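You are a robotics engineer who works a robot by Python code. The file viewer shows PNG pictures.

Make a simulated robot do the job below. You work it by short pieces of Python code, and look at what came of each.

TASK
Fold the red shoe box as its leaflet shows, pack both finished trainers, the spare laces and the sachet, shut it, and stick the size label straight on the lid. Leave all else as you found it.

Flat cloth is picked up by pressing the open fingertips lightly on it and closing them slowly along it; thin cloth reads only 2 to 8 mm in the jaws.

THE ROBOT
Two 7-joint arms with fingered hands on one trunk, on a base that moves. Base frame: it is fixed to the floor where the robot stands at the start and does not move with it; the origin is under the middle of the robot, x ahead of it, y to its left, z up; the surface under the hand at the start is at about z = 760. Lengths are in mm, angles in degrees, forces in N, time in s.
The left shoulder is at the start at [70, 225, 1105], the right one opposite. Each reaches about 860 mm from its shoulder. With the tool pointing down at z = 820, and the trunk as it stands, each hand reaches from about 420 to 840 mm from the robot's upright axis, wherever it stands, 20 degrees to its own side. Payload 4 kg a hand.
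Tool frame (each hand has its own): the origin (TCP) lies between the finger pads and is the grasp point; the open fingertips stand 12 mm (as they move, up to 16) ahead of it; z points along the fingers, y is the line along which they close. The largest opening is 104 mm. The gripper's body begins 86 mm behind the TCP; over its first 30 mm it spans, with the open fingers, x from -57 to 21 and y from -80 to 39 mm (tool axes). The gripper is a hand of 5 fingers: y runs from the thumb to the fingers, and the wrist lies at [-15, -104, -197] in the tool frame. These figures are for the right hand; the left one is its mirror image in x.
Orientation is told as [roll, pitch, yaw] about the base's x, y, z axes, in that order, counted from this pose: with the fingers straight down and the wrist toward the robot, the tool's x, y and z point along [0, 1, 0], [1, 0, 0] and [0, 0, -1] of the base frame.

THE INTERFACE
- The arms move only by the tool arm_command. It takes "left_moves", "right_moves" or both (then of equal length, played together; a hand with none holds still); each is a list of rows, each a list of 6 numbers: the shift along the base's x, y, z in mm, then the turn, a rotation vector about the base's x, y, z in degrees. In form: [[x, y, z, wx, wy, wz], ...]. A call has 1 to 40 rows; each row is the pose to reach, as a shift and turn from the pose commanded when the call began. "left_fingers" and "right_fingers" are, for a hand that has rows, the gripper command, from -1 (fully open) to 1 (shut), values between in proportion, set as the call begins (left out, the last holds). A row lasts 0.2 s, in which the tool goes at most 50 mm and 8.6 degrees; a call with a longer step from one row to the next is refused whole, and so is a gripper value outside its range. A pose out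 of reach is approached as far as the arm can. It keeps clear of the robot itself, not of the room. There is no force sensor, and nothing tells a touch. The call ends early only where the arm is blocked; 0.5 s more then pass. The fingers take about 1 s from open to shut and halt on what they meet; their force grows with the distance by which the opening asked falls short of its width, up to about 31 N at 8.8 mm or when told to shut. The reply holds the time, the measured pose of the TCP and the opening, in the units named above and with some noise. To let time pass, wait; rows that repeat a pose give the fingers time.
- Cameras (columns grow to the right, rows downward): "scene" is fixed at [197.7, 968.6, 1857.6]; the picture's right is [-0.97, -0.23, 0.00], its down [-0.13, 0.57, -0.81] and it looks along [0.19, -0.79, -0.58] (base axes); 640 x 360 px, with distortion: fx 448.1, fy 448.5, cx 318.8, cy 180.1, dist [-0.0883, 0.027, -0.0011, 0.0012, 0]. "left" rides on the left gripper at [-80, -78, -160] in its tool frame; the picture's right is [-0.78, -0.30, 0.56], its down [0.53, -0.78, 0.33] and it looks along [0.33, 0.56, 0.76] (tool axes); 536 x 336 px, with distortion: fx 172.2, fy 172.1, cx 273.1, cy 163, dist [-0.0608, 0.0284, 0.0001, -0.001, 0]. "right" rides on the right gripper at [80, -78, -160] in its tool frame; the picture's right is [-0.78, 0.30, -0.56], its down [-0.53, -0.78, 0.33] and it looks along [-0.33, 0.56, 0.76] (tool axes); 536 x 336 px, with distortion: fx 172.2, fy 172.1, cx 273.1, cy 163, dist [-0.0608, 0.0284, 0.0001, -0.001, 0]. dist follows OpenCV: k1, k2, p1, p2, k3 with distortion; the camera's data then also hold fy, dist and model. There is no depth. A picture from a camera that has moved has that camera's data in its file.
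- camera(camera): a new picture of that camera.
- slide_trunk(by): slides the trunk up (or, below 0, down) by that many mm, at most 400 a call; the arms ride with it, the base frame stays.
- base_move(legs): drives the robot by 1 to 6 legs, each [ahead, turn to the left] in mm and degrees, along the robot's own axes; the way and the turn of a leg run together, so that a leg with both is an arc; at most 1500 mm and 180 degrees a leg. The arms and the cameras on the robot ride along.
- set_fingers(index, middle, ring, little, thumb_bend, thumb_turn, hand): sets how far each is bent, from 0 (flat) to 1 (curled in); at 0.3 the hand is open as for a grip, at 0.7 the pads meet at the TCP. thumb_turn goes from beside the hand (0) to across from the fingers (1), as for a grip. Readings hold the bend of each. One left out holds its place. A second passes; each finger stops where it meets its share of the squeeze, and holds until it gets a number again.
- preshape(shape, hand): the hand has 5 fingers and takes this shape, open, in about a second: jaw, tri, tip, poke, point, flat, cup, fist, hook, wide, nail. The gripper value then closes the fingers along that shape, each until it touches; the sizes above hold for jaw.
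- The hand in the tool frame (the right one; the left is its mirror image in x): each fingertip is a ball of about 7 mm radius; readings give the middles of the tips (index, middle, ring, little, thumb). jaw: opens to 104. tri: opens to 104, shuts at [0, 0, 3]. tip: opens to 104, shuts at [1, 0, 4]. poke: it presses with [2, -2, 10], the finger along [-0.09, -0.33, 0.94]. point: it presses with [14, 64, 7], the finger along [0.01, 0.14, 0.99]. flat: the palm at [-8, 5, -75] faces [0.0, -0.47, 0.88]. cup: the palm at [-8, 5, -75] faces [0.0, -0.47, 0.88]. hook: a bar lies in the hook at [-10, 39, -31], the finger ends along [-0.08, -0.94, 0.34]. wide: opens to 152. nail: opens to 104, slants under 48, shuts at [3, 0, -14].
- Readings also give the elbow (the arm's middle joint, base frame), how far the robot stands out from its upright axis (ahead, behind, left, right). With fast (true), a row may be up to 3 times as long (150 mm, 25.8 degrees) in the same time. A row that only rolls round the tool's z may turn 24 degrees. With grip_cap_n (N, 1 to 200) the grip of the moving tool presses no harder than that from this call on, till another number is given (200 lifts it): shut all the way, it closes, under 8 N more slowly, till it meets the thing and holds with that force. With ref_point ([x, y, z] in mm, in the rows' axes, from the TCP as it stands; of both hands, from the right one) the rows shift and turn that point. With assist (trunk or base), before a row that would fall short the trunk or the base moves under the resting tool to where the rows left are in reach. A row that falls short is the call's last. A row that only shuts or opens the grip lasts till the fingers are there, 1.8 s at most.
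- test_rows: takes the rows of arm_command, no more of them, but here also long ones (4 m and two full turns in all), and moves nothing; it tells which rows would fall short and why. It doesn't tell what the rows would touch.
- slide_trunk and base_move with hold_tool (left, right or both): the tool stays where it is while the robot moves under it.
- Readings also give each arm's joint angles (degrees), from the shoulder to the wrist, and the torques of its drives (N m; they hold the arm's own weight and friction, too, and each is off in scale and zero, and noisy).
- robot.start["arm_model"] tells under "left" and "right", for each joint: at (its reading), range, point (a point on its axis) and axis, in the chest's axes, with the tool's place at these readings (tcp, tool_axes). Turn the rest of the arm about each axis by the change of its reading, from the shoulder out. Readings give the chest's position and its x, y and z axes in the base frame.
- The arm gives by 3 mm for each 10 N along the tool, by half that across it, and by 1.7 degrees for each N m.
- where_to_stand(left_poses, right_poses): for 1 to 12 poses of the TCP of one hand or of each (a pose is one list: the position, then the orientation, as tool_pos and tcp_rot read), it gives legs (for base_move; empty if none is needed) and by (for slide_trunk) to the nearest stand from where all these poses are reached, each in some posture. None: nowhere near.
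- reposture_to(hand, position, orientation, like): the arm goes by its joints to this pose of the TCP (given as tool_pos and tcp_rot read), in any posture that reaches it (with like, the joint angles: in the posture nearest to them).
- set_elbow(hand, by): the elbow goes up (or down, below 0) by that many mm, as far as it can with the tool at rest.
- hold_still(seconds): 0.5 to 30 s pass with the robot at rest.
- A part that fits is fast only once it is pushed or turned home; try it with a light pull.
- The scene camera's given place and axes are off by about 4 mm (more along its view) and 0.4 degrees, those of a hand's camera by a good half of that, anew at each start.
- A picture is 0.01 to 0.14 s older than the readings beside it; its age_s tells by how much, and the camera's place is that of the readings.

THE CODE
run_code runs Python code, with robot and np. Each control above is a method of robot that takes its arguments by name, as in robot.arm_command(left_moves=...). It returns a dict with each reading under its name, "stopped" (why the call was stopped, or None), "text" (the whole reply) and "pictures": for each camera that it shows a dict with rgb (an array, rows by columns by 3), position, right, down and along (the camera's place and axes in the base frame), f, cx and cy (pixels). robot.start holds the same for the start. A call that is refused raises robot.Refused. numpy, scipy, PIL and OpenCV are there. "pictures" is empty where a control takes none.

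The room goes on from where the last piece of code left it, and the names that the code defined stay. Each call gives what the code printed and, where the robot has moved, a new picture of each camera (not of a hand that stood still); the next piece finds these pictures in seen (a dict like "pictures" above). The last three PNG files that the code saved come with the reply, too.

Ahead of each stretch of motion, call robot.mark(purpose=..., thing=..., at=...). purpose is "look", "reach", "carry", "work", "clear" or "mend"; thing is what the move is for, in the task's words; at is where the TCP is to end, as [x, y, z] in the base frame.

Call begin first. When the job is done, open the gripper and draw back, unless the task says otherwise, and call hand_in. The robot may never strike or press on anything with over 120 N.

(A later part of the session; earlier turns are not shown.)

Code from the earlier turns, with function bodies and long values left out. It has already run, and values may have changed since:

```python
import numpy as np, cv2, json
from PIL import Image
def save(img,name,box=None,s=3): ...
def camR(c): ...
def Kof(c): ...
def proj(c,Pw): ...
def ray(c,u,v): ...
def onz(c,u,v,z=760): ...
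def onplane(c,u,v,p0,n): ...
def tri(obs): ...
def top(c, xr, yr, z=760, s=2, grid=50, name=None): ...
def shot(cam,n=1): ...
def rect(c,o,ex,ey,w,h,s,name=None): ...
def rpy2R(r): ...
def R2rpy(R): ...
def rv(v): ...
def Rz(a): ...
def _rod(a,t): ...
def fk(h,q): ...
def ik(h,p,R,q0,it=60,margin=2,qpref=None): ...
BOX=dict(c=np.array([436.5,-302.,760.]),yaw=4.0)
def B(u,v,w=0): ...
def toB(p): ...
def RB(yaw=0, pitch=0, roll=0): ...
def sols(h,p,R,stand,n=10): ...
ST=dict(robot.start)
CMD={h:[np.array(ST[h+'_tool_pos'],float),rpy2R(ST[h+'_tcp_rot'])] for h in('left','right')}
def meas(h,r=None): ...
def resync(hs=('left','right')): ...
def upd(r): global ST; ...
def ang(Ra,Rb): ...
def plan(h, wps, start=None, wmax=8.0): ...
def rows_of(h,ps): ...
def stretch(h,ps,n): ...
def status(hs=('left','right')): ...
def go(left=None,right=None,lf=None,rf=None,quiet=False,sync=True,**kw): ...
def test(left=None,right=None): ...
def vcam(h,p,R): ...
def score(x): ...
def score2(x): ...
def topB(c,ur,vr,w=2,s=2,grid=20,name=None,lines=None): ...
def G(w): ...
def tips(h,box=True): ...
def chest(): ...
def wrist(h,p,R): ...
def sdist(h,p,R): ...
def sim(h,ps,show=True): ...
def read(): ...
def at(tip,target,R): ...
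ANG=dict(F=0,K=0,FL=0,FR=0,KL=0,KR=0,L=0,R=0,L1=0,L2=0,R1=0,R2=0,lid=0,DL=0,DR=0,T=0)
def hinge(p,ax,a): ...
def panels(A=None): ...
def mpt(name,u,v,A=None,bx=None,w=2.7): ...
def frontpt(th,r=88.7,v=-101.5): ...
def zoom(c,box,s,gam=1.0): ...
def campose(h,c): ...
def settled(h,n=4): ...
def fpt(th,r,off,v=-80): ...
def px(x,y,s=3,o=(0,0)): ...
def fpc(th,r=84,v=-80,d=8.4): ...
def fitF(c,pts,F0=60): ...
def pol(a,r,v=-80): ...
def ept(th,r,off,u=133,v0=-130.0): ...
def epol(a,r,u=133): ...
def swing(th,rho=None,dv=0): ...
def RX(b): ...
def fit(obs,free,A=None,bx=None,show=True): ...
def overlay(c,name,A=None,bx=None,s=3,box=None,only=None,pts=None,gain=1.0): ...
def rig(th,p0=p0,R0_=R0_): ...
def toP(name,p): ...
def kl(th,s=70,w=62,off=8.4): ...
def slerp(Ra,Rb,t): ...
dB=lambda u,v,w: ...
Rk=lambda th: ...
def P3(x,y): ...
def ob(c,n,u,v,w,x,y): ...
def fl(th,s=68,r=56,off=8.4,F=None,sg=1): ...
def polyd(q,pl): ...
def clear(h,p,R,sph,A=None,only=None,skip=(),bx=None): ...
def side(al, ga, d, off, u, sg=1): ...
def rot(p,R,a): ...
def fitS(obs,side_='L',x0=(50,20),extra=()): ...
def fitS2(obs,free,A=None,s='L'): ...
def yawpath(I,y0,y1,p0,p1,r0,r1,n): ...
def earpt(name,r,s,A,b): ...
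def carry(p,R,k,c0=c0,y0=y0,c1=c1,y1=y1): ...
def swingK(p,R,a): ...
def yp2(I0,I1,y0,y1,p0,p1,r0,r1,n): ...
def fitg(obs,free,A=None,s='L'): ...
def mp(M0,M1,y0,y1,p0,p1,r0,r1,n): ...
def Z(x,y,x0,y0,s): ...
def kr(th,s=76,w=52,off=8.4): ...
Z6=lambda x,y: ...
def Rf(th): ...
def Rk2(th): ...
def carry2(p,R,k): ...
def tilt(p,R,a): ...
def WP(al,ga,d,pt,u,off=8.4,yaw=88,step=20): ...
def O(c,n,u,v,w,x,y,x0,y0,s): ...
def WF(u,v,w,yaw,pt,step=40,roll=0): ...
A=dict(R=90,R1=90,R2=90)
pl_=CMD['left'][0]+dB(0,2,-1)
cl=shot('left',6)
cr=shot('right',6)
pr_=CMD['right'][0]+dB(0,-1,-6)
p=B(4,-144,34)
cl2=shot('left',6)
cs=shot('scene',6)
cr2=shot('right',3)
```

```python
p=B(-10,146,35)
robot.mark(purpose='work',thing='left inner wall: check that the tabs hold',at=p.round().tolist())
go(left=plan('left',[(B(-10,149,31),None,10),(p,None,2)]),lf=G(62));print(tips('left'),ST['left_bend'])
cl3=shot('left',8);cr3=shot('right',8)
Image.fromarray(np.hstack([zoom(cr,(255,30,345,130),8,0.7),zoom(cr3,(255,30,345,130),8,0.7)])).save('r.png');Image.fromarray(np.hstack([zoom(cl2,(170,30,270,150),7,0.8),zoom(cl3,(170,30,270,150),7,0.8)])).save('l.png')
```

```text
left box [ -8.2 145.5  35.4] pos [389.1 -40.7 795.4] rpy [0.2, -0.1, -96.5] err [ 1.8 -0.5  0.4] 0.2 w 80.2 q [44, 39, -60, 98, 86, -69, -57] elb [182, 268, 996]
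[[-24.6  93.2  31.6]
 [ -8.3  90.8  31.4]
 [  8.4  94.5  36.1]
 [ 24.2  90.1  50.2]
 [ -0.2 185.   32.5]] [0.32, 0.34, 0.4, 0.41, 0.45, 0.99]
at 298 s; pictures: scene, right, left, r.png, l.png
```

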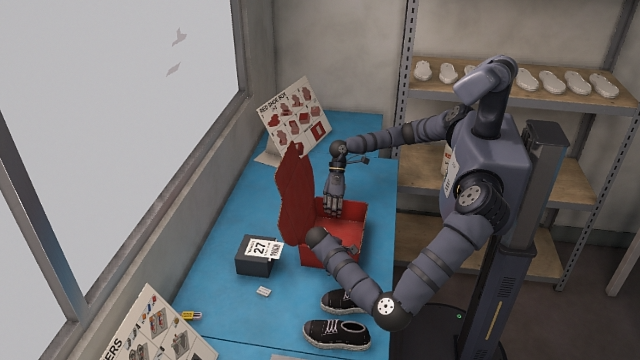

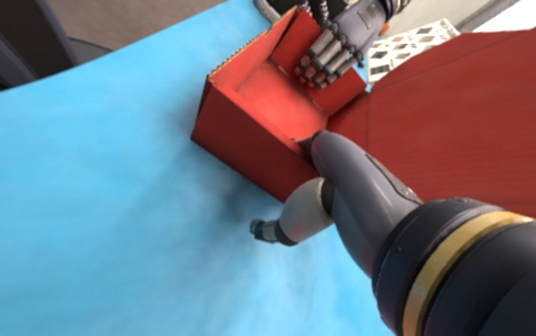

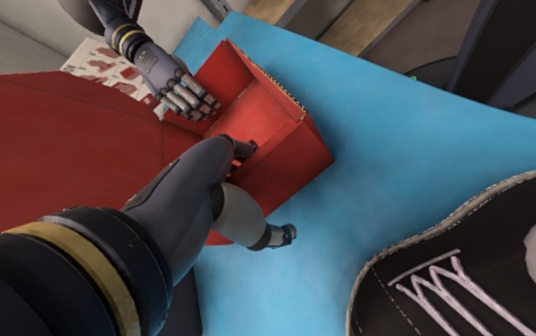

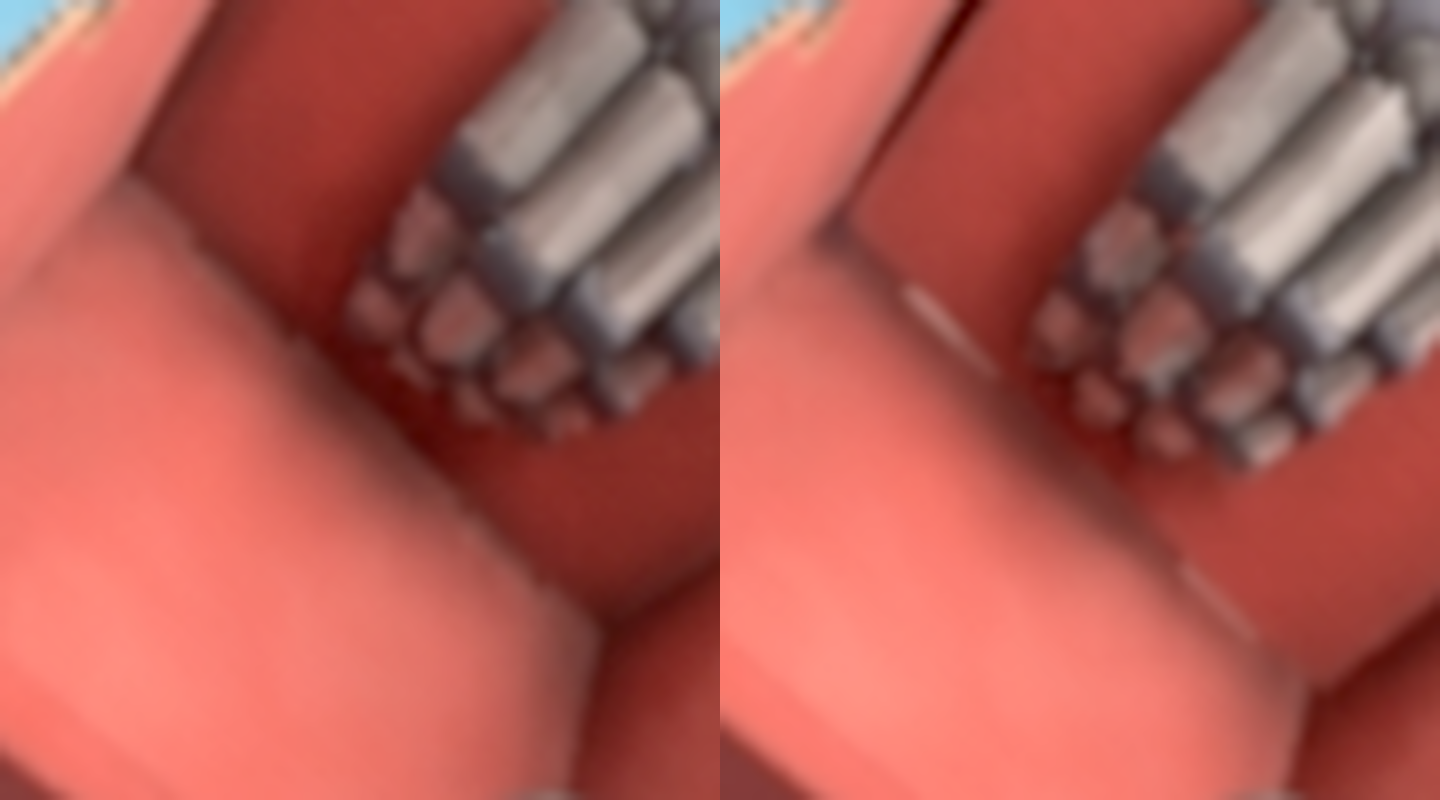

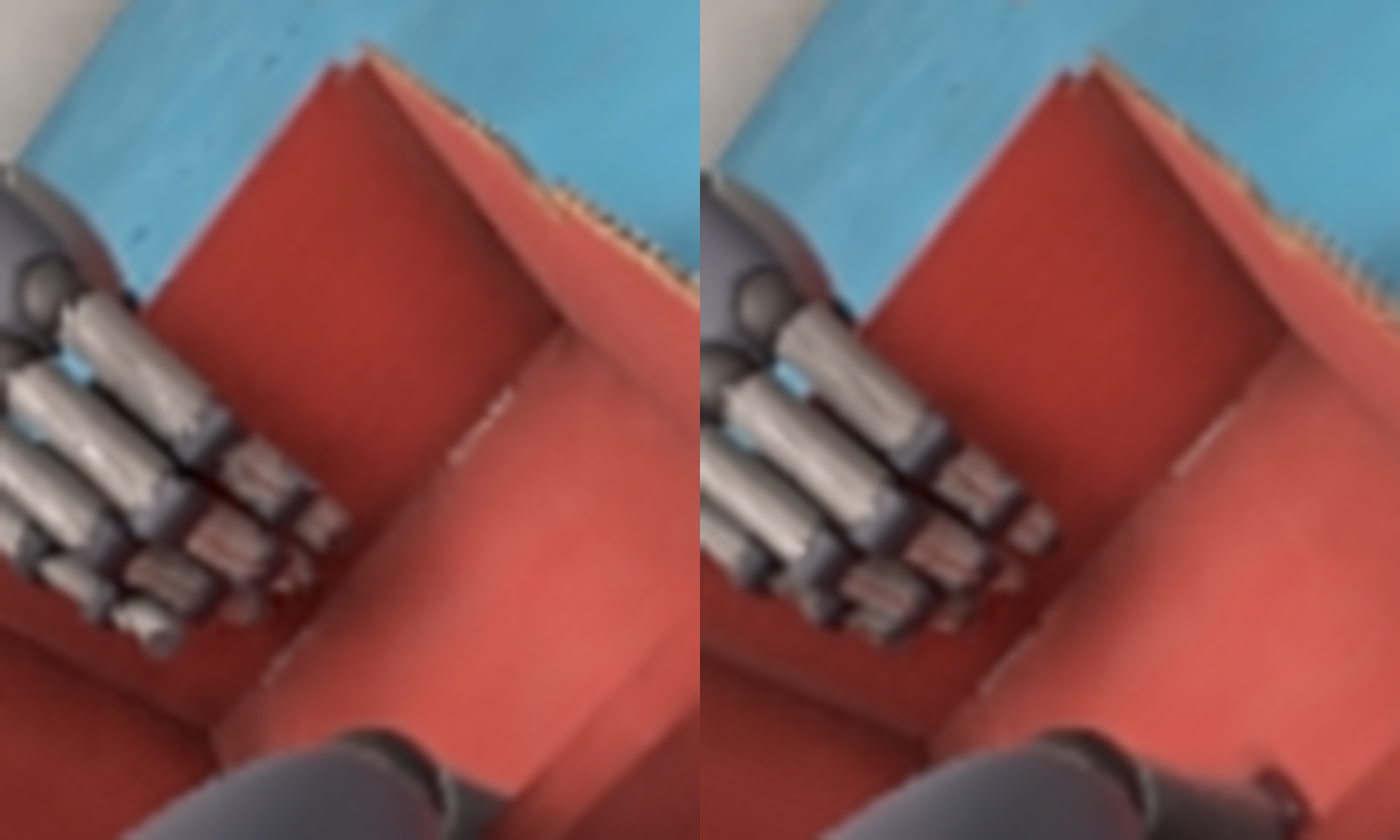

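```python
ANG.update(R=90,R1=90,R2=90)
cl=shot('left',4);cr=shot('right',4);cs=shot('scene',4)
A=dict(L=90,L1=80,L2=78)
overlay(cl,'l.png',A,s=3,gain=1.2);overlay(cr,'r.png',A,s=3,gain=1.2);overlay(cs,'s.png',A,s=8,box=(255,130,395,280))
status();print(tips('left'),tips('right'))
```

```text
left box [ -8.2 145.5  35.4] pos [389.1 -40.7 795.4] rpy [0.2, -0.1, -96.5] err [ 1.8 -0.5  0.4] 0.2 w 80.2 q [44, 39, -60, 98, 86, -69, -57] elb [182, 268, 996]
right box [   7.  -144.3   34.4] pos [ 430.3 -327.9  794.4] rpy [-0.2, -0.1, 95.4] err [ 3.  -0.3  0.4] 0.3 w 58.1 q [36, 47, -47, 95, 89, -72, -62] elb [200, -609, 998]
[[-24.6  93.2  31.6]
 [ -8.3  90.8  31.4]
 [  8.4  94.5  36.1]
 [ 24.2  90.1  50.2]
 [ -0.2 185.   32.5]] [[   0.7 -108.5   29.9]
 [  17.6 -108.3   30.5]
 [  34.2 -107.4   35. ]
 [  49.9 -106.    47.1]
 [   7.  -181.4   30.5]]
at 298 s; pictures: l.png, r.png, s.png
```

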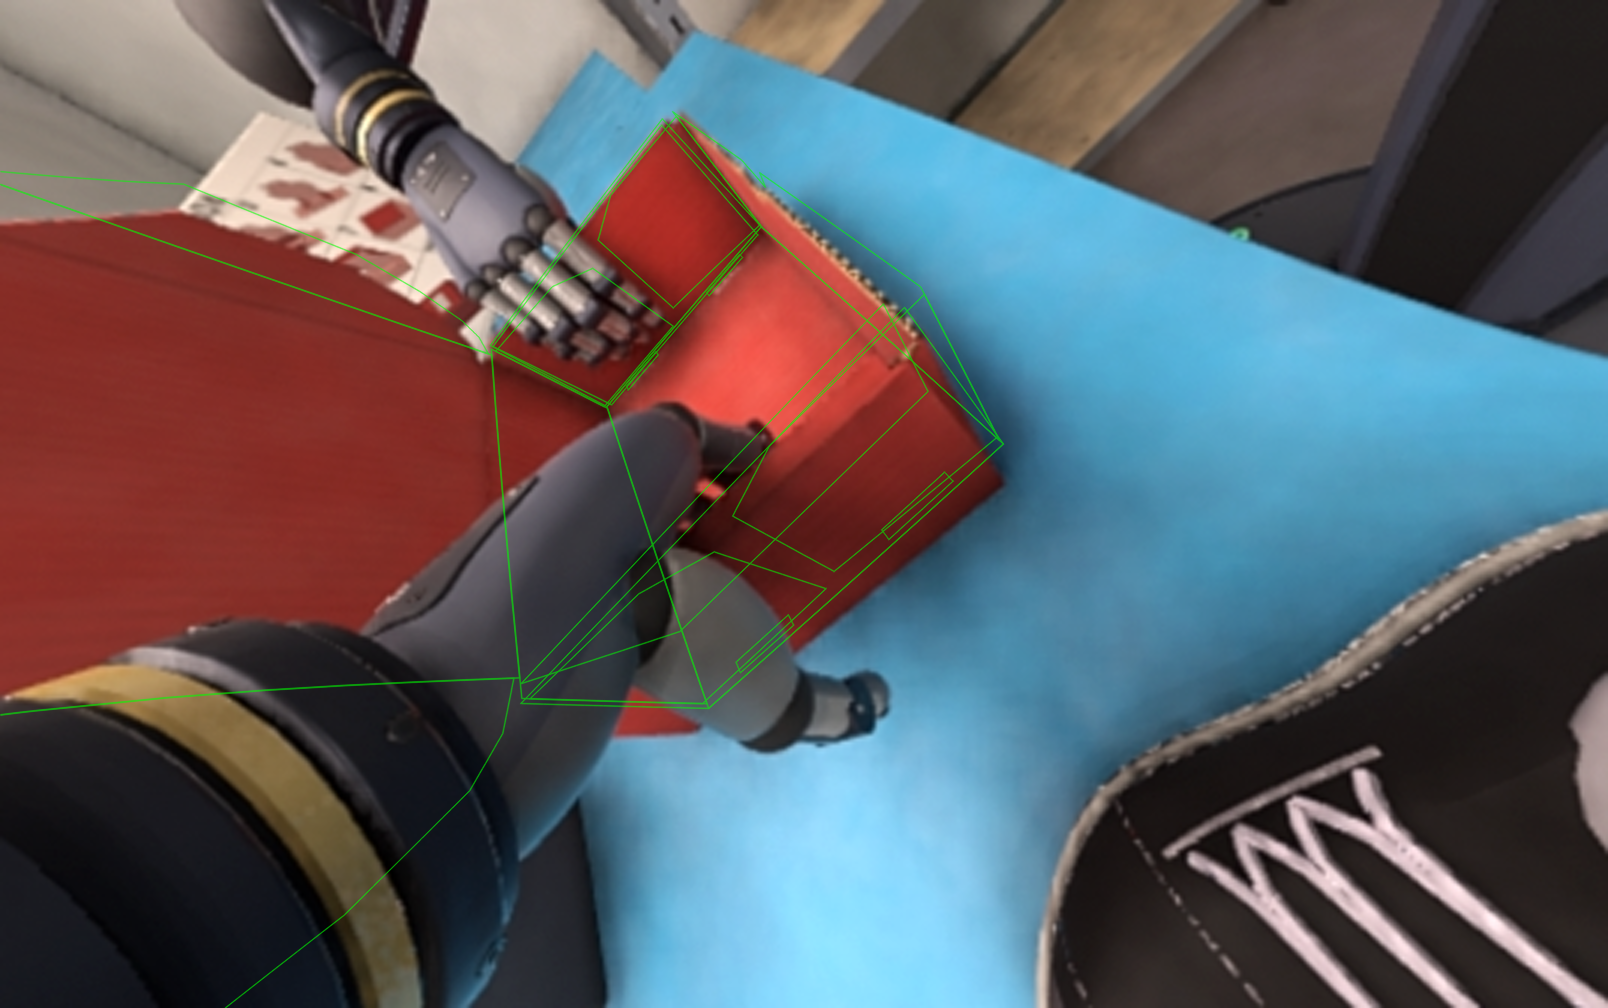

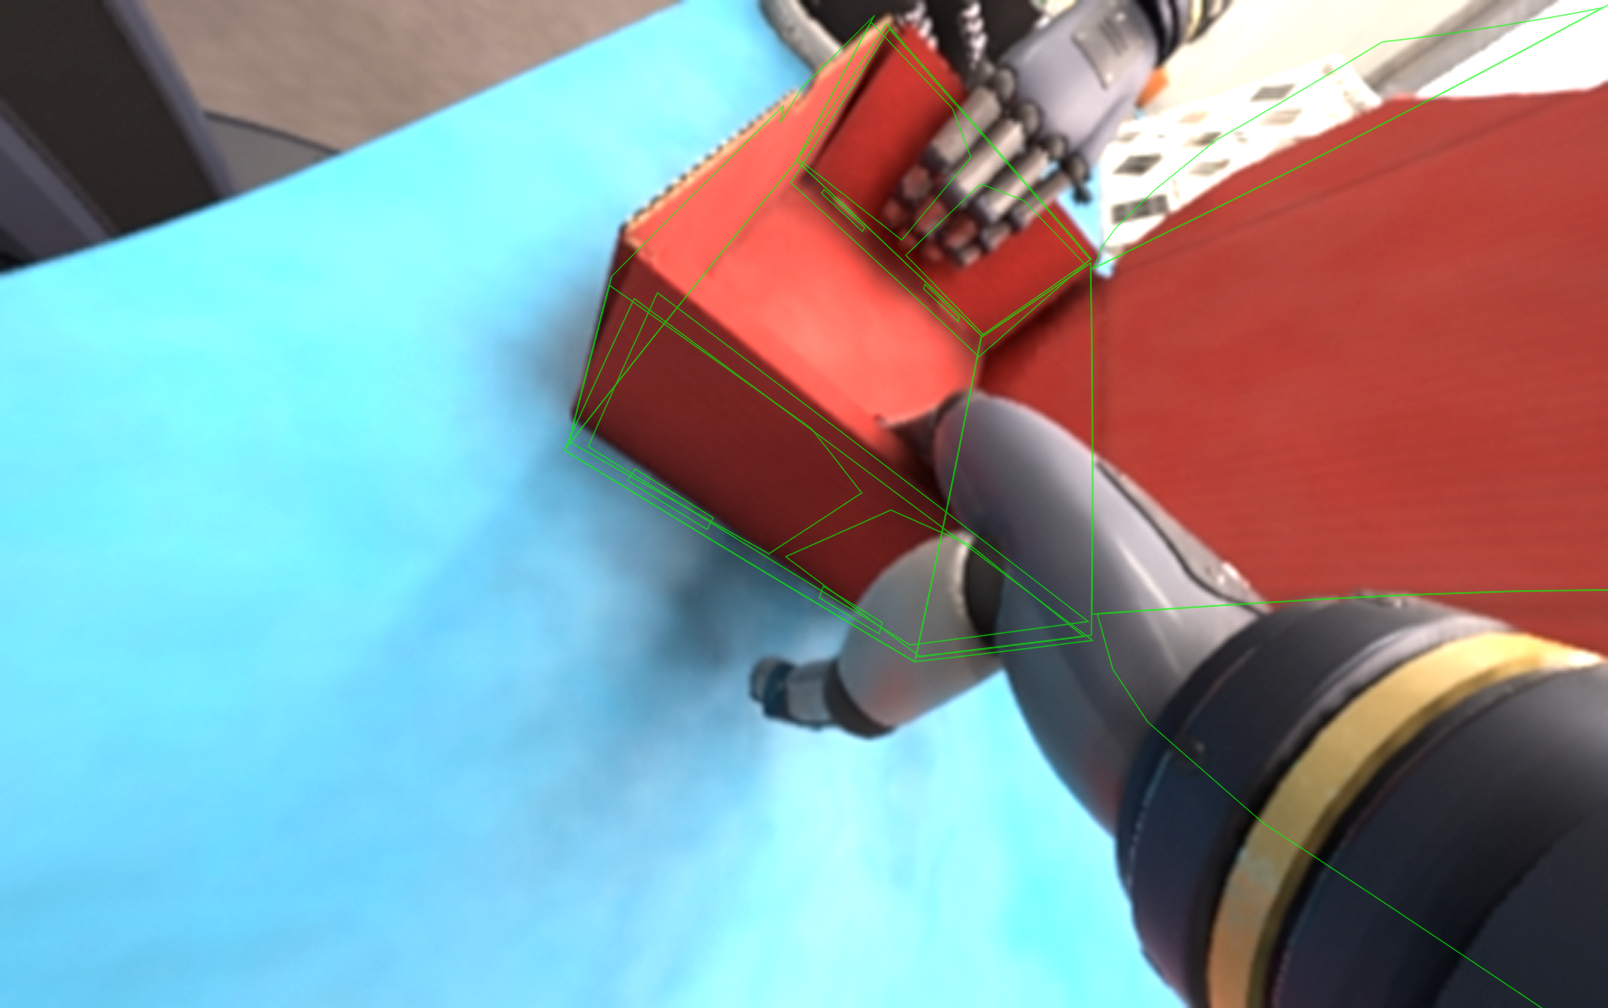

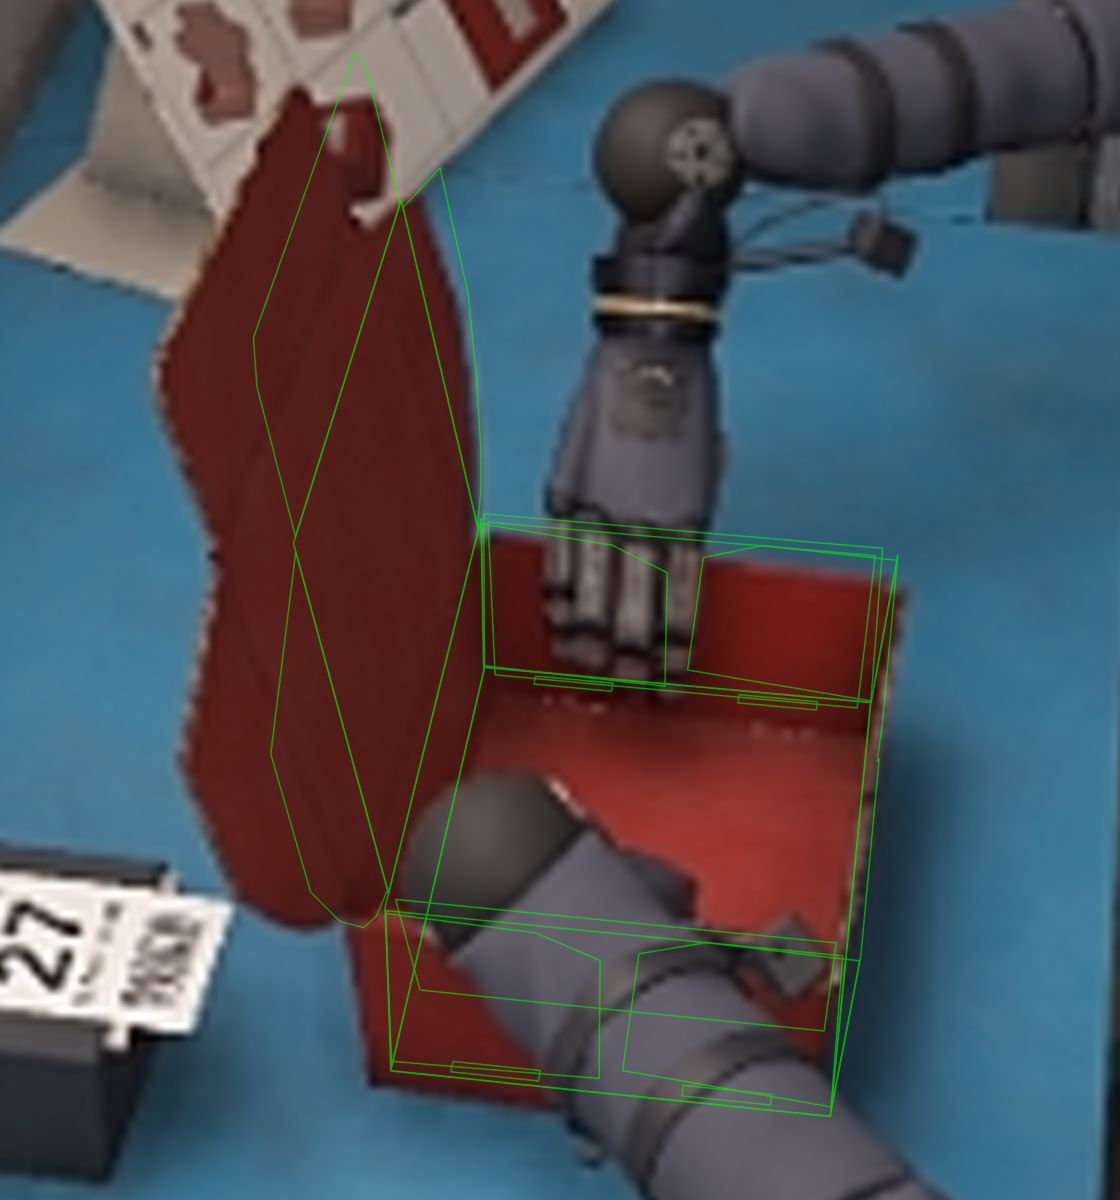

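```python
obs=[ob(cl,'base',-92,133,0,1003,484),ob(cl,'F',-183,130.5,1.4,918,325),ob(cl,'F',-183,-130.5,1.4,678,115),ob(cl,'base',-89,-124,2.7,760,238),ob(cl,'lid',183,-124,1.4,485,360),ob(cl,'L',-92,225,0,908,362),ob(cl,'DR',328,-204,1.4,182,211),
ob(cr,'base',-92,-133,0,573,415),ob(cr,'F',-183,-130.5,1.4,623,228),ob(cr,'F',-183,130.5,1.4,890,14),ob(cr,'lid',183,124,1.4,1108,277),ob(cr,'DL',328,204,1.4,1395,97),ob(cr,'L2',-86,322,1.4,812,186)]
A1,b1=fit(obs,['u','v','w','yaw','rx','ry','F','K','lid','L','L2'],A=dict(L1=80,L2=78))
overlay(cl,'l.png',A1,b1,s=3,gain=1.2);overlay(cr,'r.png',A1,b1,s=3,gain=1.2)
Image.fromarray(zoom(cl,(240,70,350,180),10,0.8)).save('z.png')
```

```text
{'u': 3.8, 'v': 8.6, 'w': 1.8, 'yaw': -2.8, 'rx': 0.1, 'ry': 0.2, 'F': 84.0, 'K': 86.3, 'lid': -13.0, 'L': 88.2, 'L2': 76.8} c [ 413.4 -176.   761.8] yaw 2.4 res [ 0.2 -1.2  1.5  0.2  1.  -2.8  2.8 -1.2  0.7 -0.5 -0.8  0.3 -0.4 -0.2
  1.6  1.8  1.   0.9  0.9  1.4 -0.7  0.7  0.9  0.3 -0.6 -2.4]
at 298 s; pictures: l.png, r.png, z.png
```

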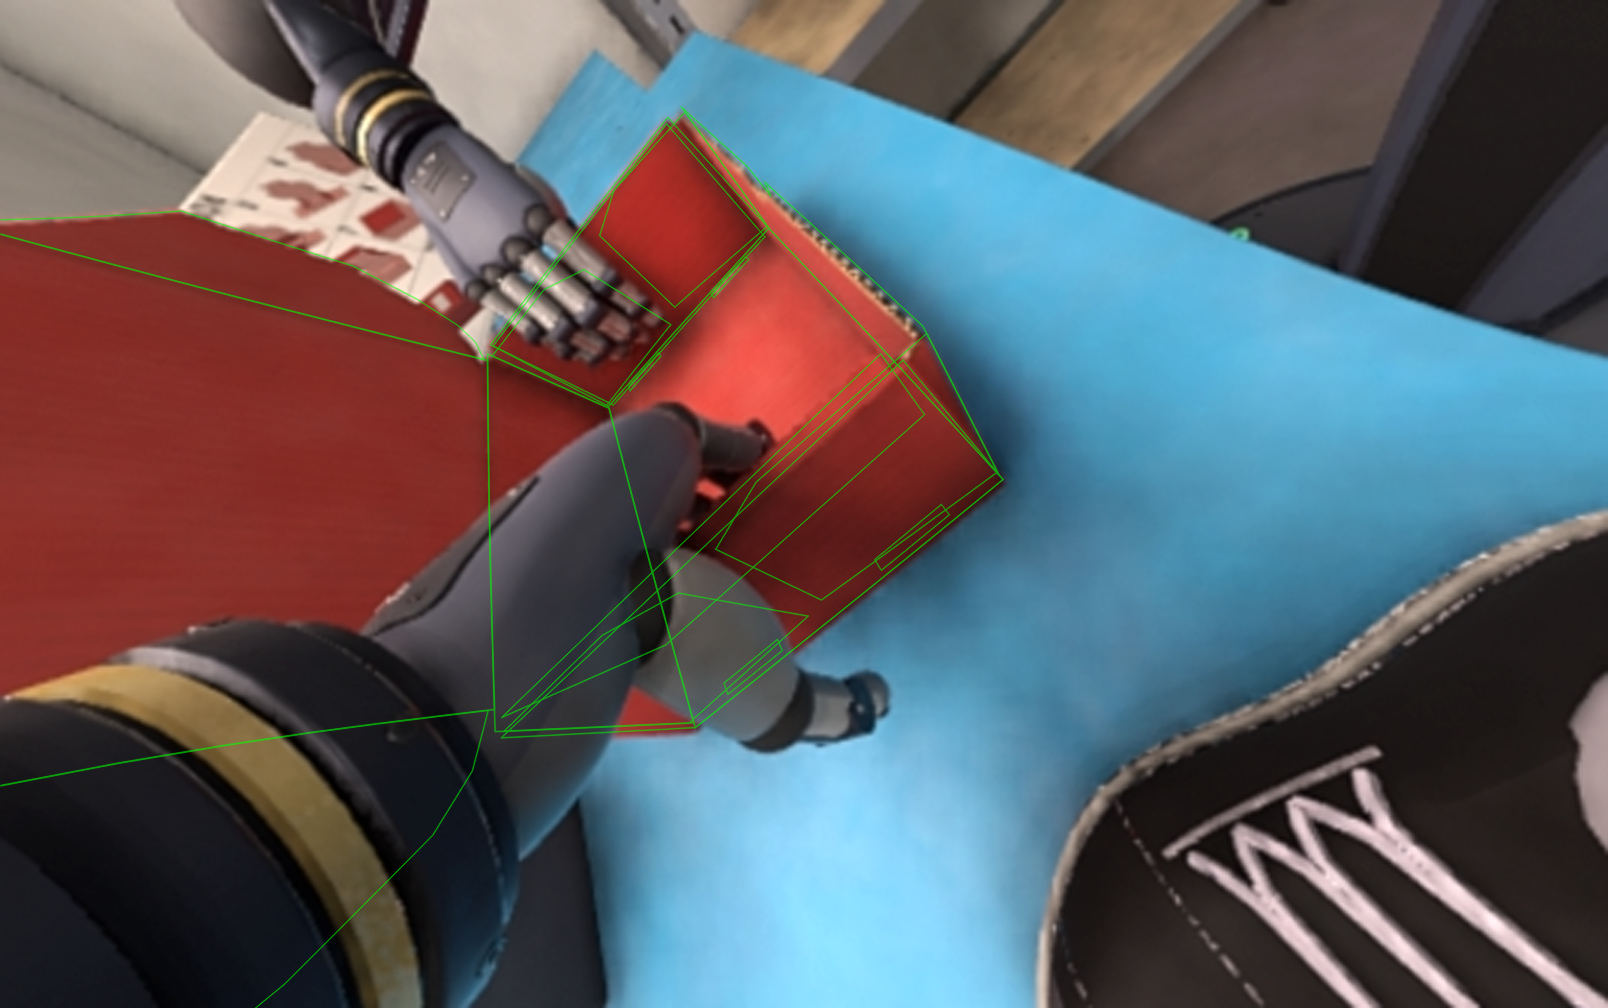

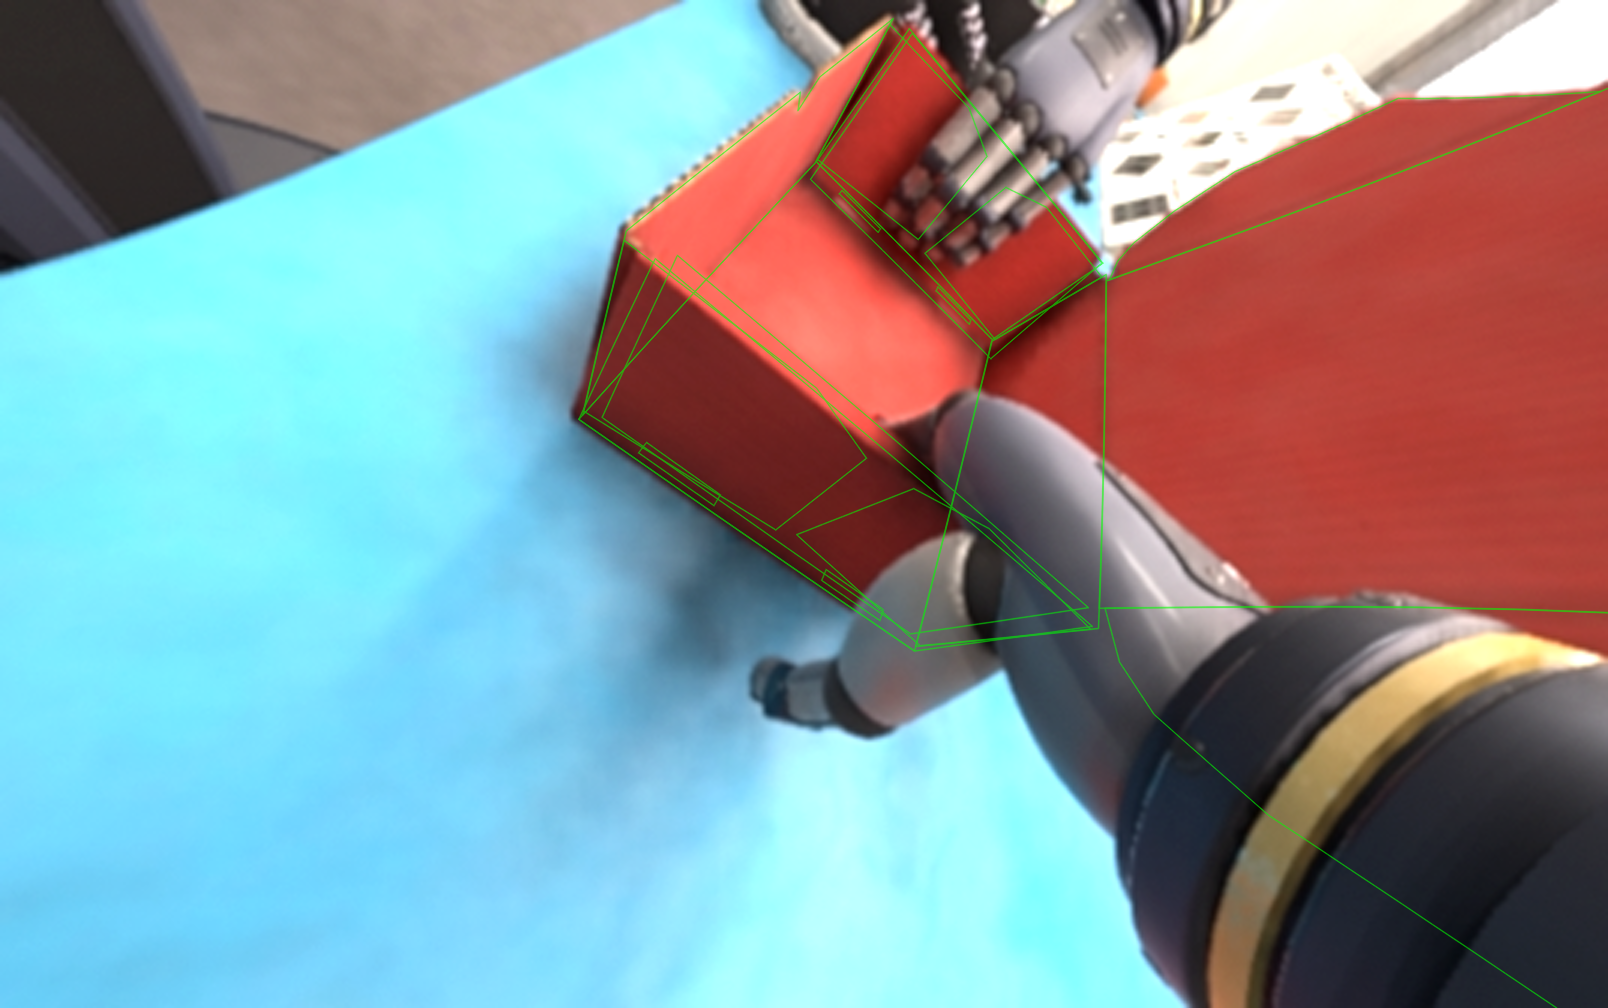

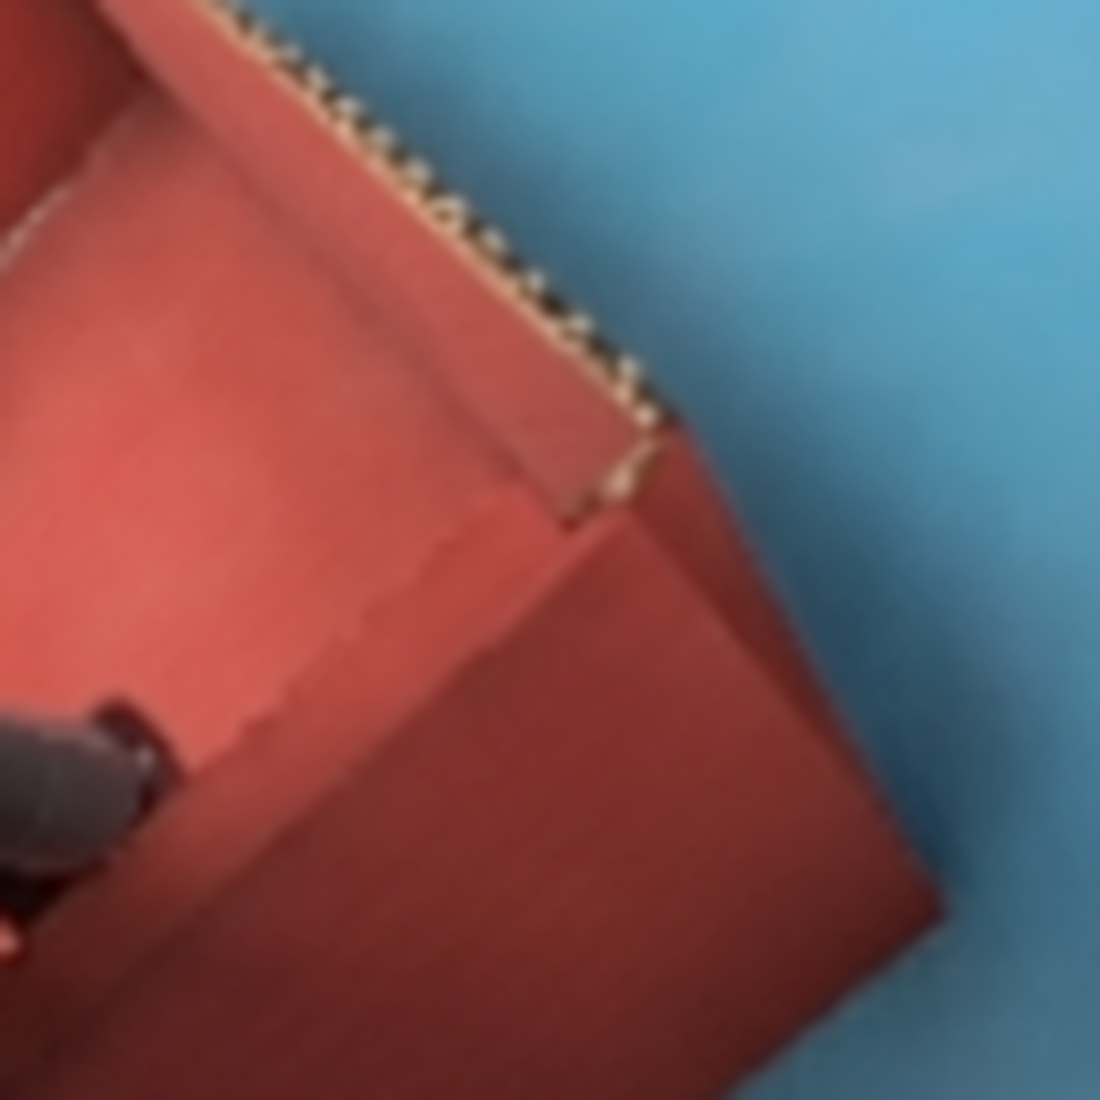

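```python
BOX['c']=np.r_[b1['c'][:2],760.];BOX['yaw']=b1['yaw'];ANG.update(F=84,K=86.3,lid=-13)
status();print(tips('left'))
W=[(B(-8,139,34),RB(-90,0,0),3),(B(-8,142,32),RB(-90,0,0),1.5)]
ps=plan('left',W,wmax=3);o=sim('left',ps)
robot.mark(purpose='mend',thing='left inner wall of the shoe box (tabs had not caught)',at=W[-1][0].round().tolist())
go(left=ps,lf=1,grip_cap_n=30);print(tips('left'),ST['left_bend'])
cr3=shot('right',6);Image.fromarray(zoom(cr3,(255,20,375,130),10,0.7)).save('r.png')
```

```text
left box [-18.6 136.2  35.4] pos [389.1 -40.7 795.4] rpy [0.2, -0.1, -96.5] err [ 1.8 -0.4  0.4] 0.2 w 80.2 q [44, 39, -60, 98, 86, -69, -57] elb [182, 268, 996]
right box [  10.5 -152.5   34.4] pos [ 430.3 -327.9  794.4] rpy [-0.2, -0.1, 95.4] err [ 3.  -0.1  0.4] 0.3 w 58.1 q [36, 47, -47, 95, 89, -72, -62] elb [200, -609, 998]
[[-32.4  83.2  31.6]
 [-16.   81.5  31.4]
 [  0.5  86.   36.1]
 [ 16.5  82.4  50.2]
 [-12.4 176.   32.5]]
(452, 0, [44, 39, -60, 98, 86, -69, -55], [181, 269, 995])
(451, 0, [44, 39, -60, 98, 85, -68, -54], [180, 270, 995])
(451, 0, [44, 39, -60, 98, 84, -67, -52], [179, 271, 995])
(450, 0, [44, 40, -60, 98, 84, -66, -51], [178, 272, 995])
(449, 0, [43, 40, -60, 98, 83, -65, -49], [177, 273, 995])
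(450, 0, [43, 40, -60, 98, 83, -65, -49], [176, 273, 995])
(450, 0, [43, 40, -60, 98, 83, -65, -49], [176, 273, 995])
(450, 0, [43, 40, -60, 98, 83, -65, -49], [175, 274, 995])
(450, 0, [43, 40, -60, 98, 83, -65, -49], [175, 274, 995])
left box [ -8.4 141.9  32.6] pos [399.  -34.5 792.6] rpy [0.1, -0.2, -87.4] err [-0.4 -0.1  0.6] 0.3 w 45.7 q [43, 40, -59, 98, 83, -65, -49] elb [172, 276, 996]
[[-14.2 102.8  28.5]
 [  2.3 105.1  28.4]
 [ 19.3 106.9  32.1]
 [ 34.2 109.4  44.3]
 [ -8.9 162.7  29.1]] [0.45, 0.47, 0.49, 0.52, 0.61, 1.0]
at 302 s; pictures: scene, left, r.png
```

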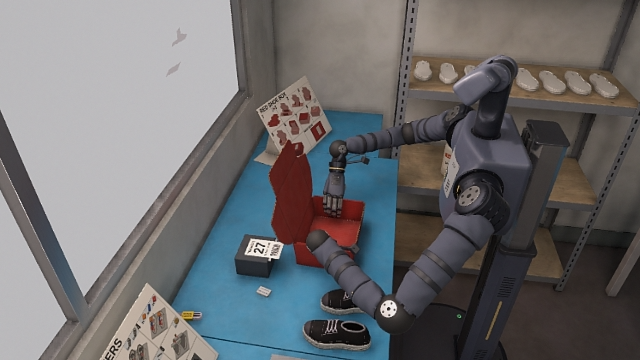

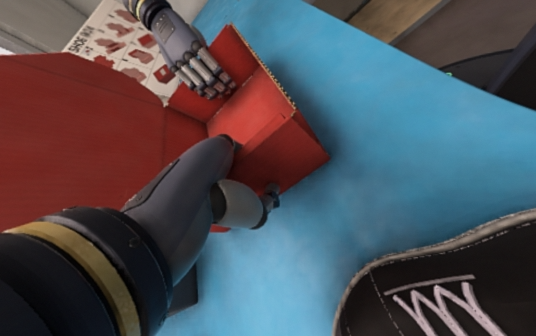

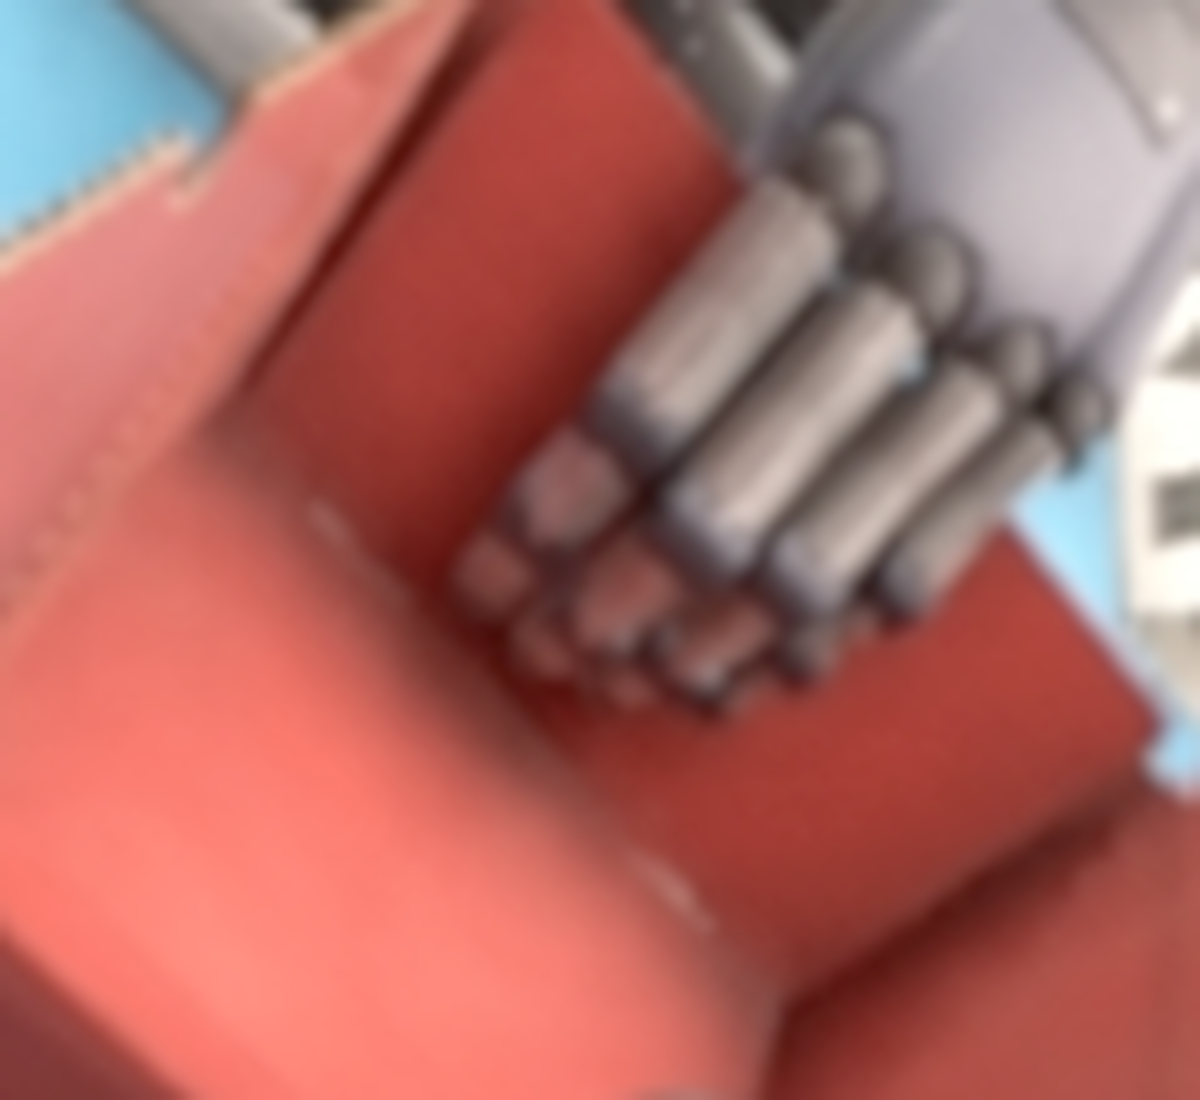

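```python
cl=shot('left',4);cr=shot('right',4)
A=dict(L=88,L1=82,L2=80)
overlay(cl,'l.png',A,s=3,gain=1.2);overlay(cr,'r.png',A,s=3,gain=1.2)
status();print(tips('left'),tips('right'))
```

```text
left box [ -8.4 141.9  32.6] pos [399.  -34.5 792.6] rpy [0.1, -0.2, -87.4] err [-0.4 -0.1  0.6] 0.3 w 45.7 q [43, 40, -59, 98, 83, -65, -49] elb [172, 276, 996]
right box [  10.5 -152.3   34.3] pos [ 430.3 -327.7  794.3] rpy [0.0, -0.1, 95.3] err [3.  0.1 0.3] 0.2 w 58.2 q [36, 47, -47, 95, 89, -72, -62] elb [200, -609, 998]
[[-14.2 102.8  28.5]
 [  2.3 105.1  28.4]
 [ 19.3 106.9  32.1]
 [ 34.2 109.4  44.3]
 [ -8.9 162.7  29.1]] [[   2.6 -116.9   29.9]
 [  19.5 -115.9   30.4]
 [  36.1 -114.3   34.8]
 [  50.8 -112.2   47.7]
 [  12.3 -189.4   30.4]]
at 302 s; pictures: l.png, r.png
```

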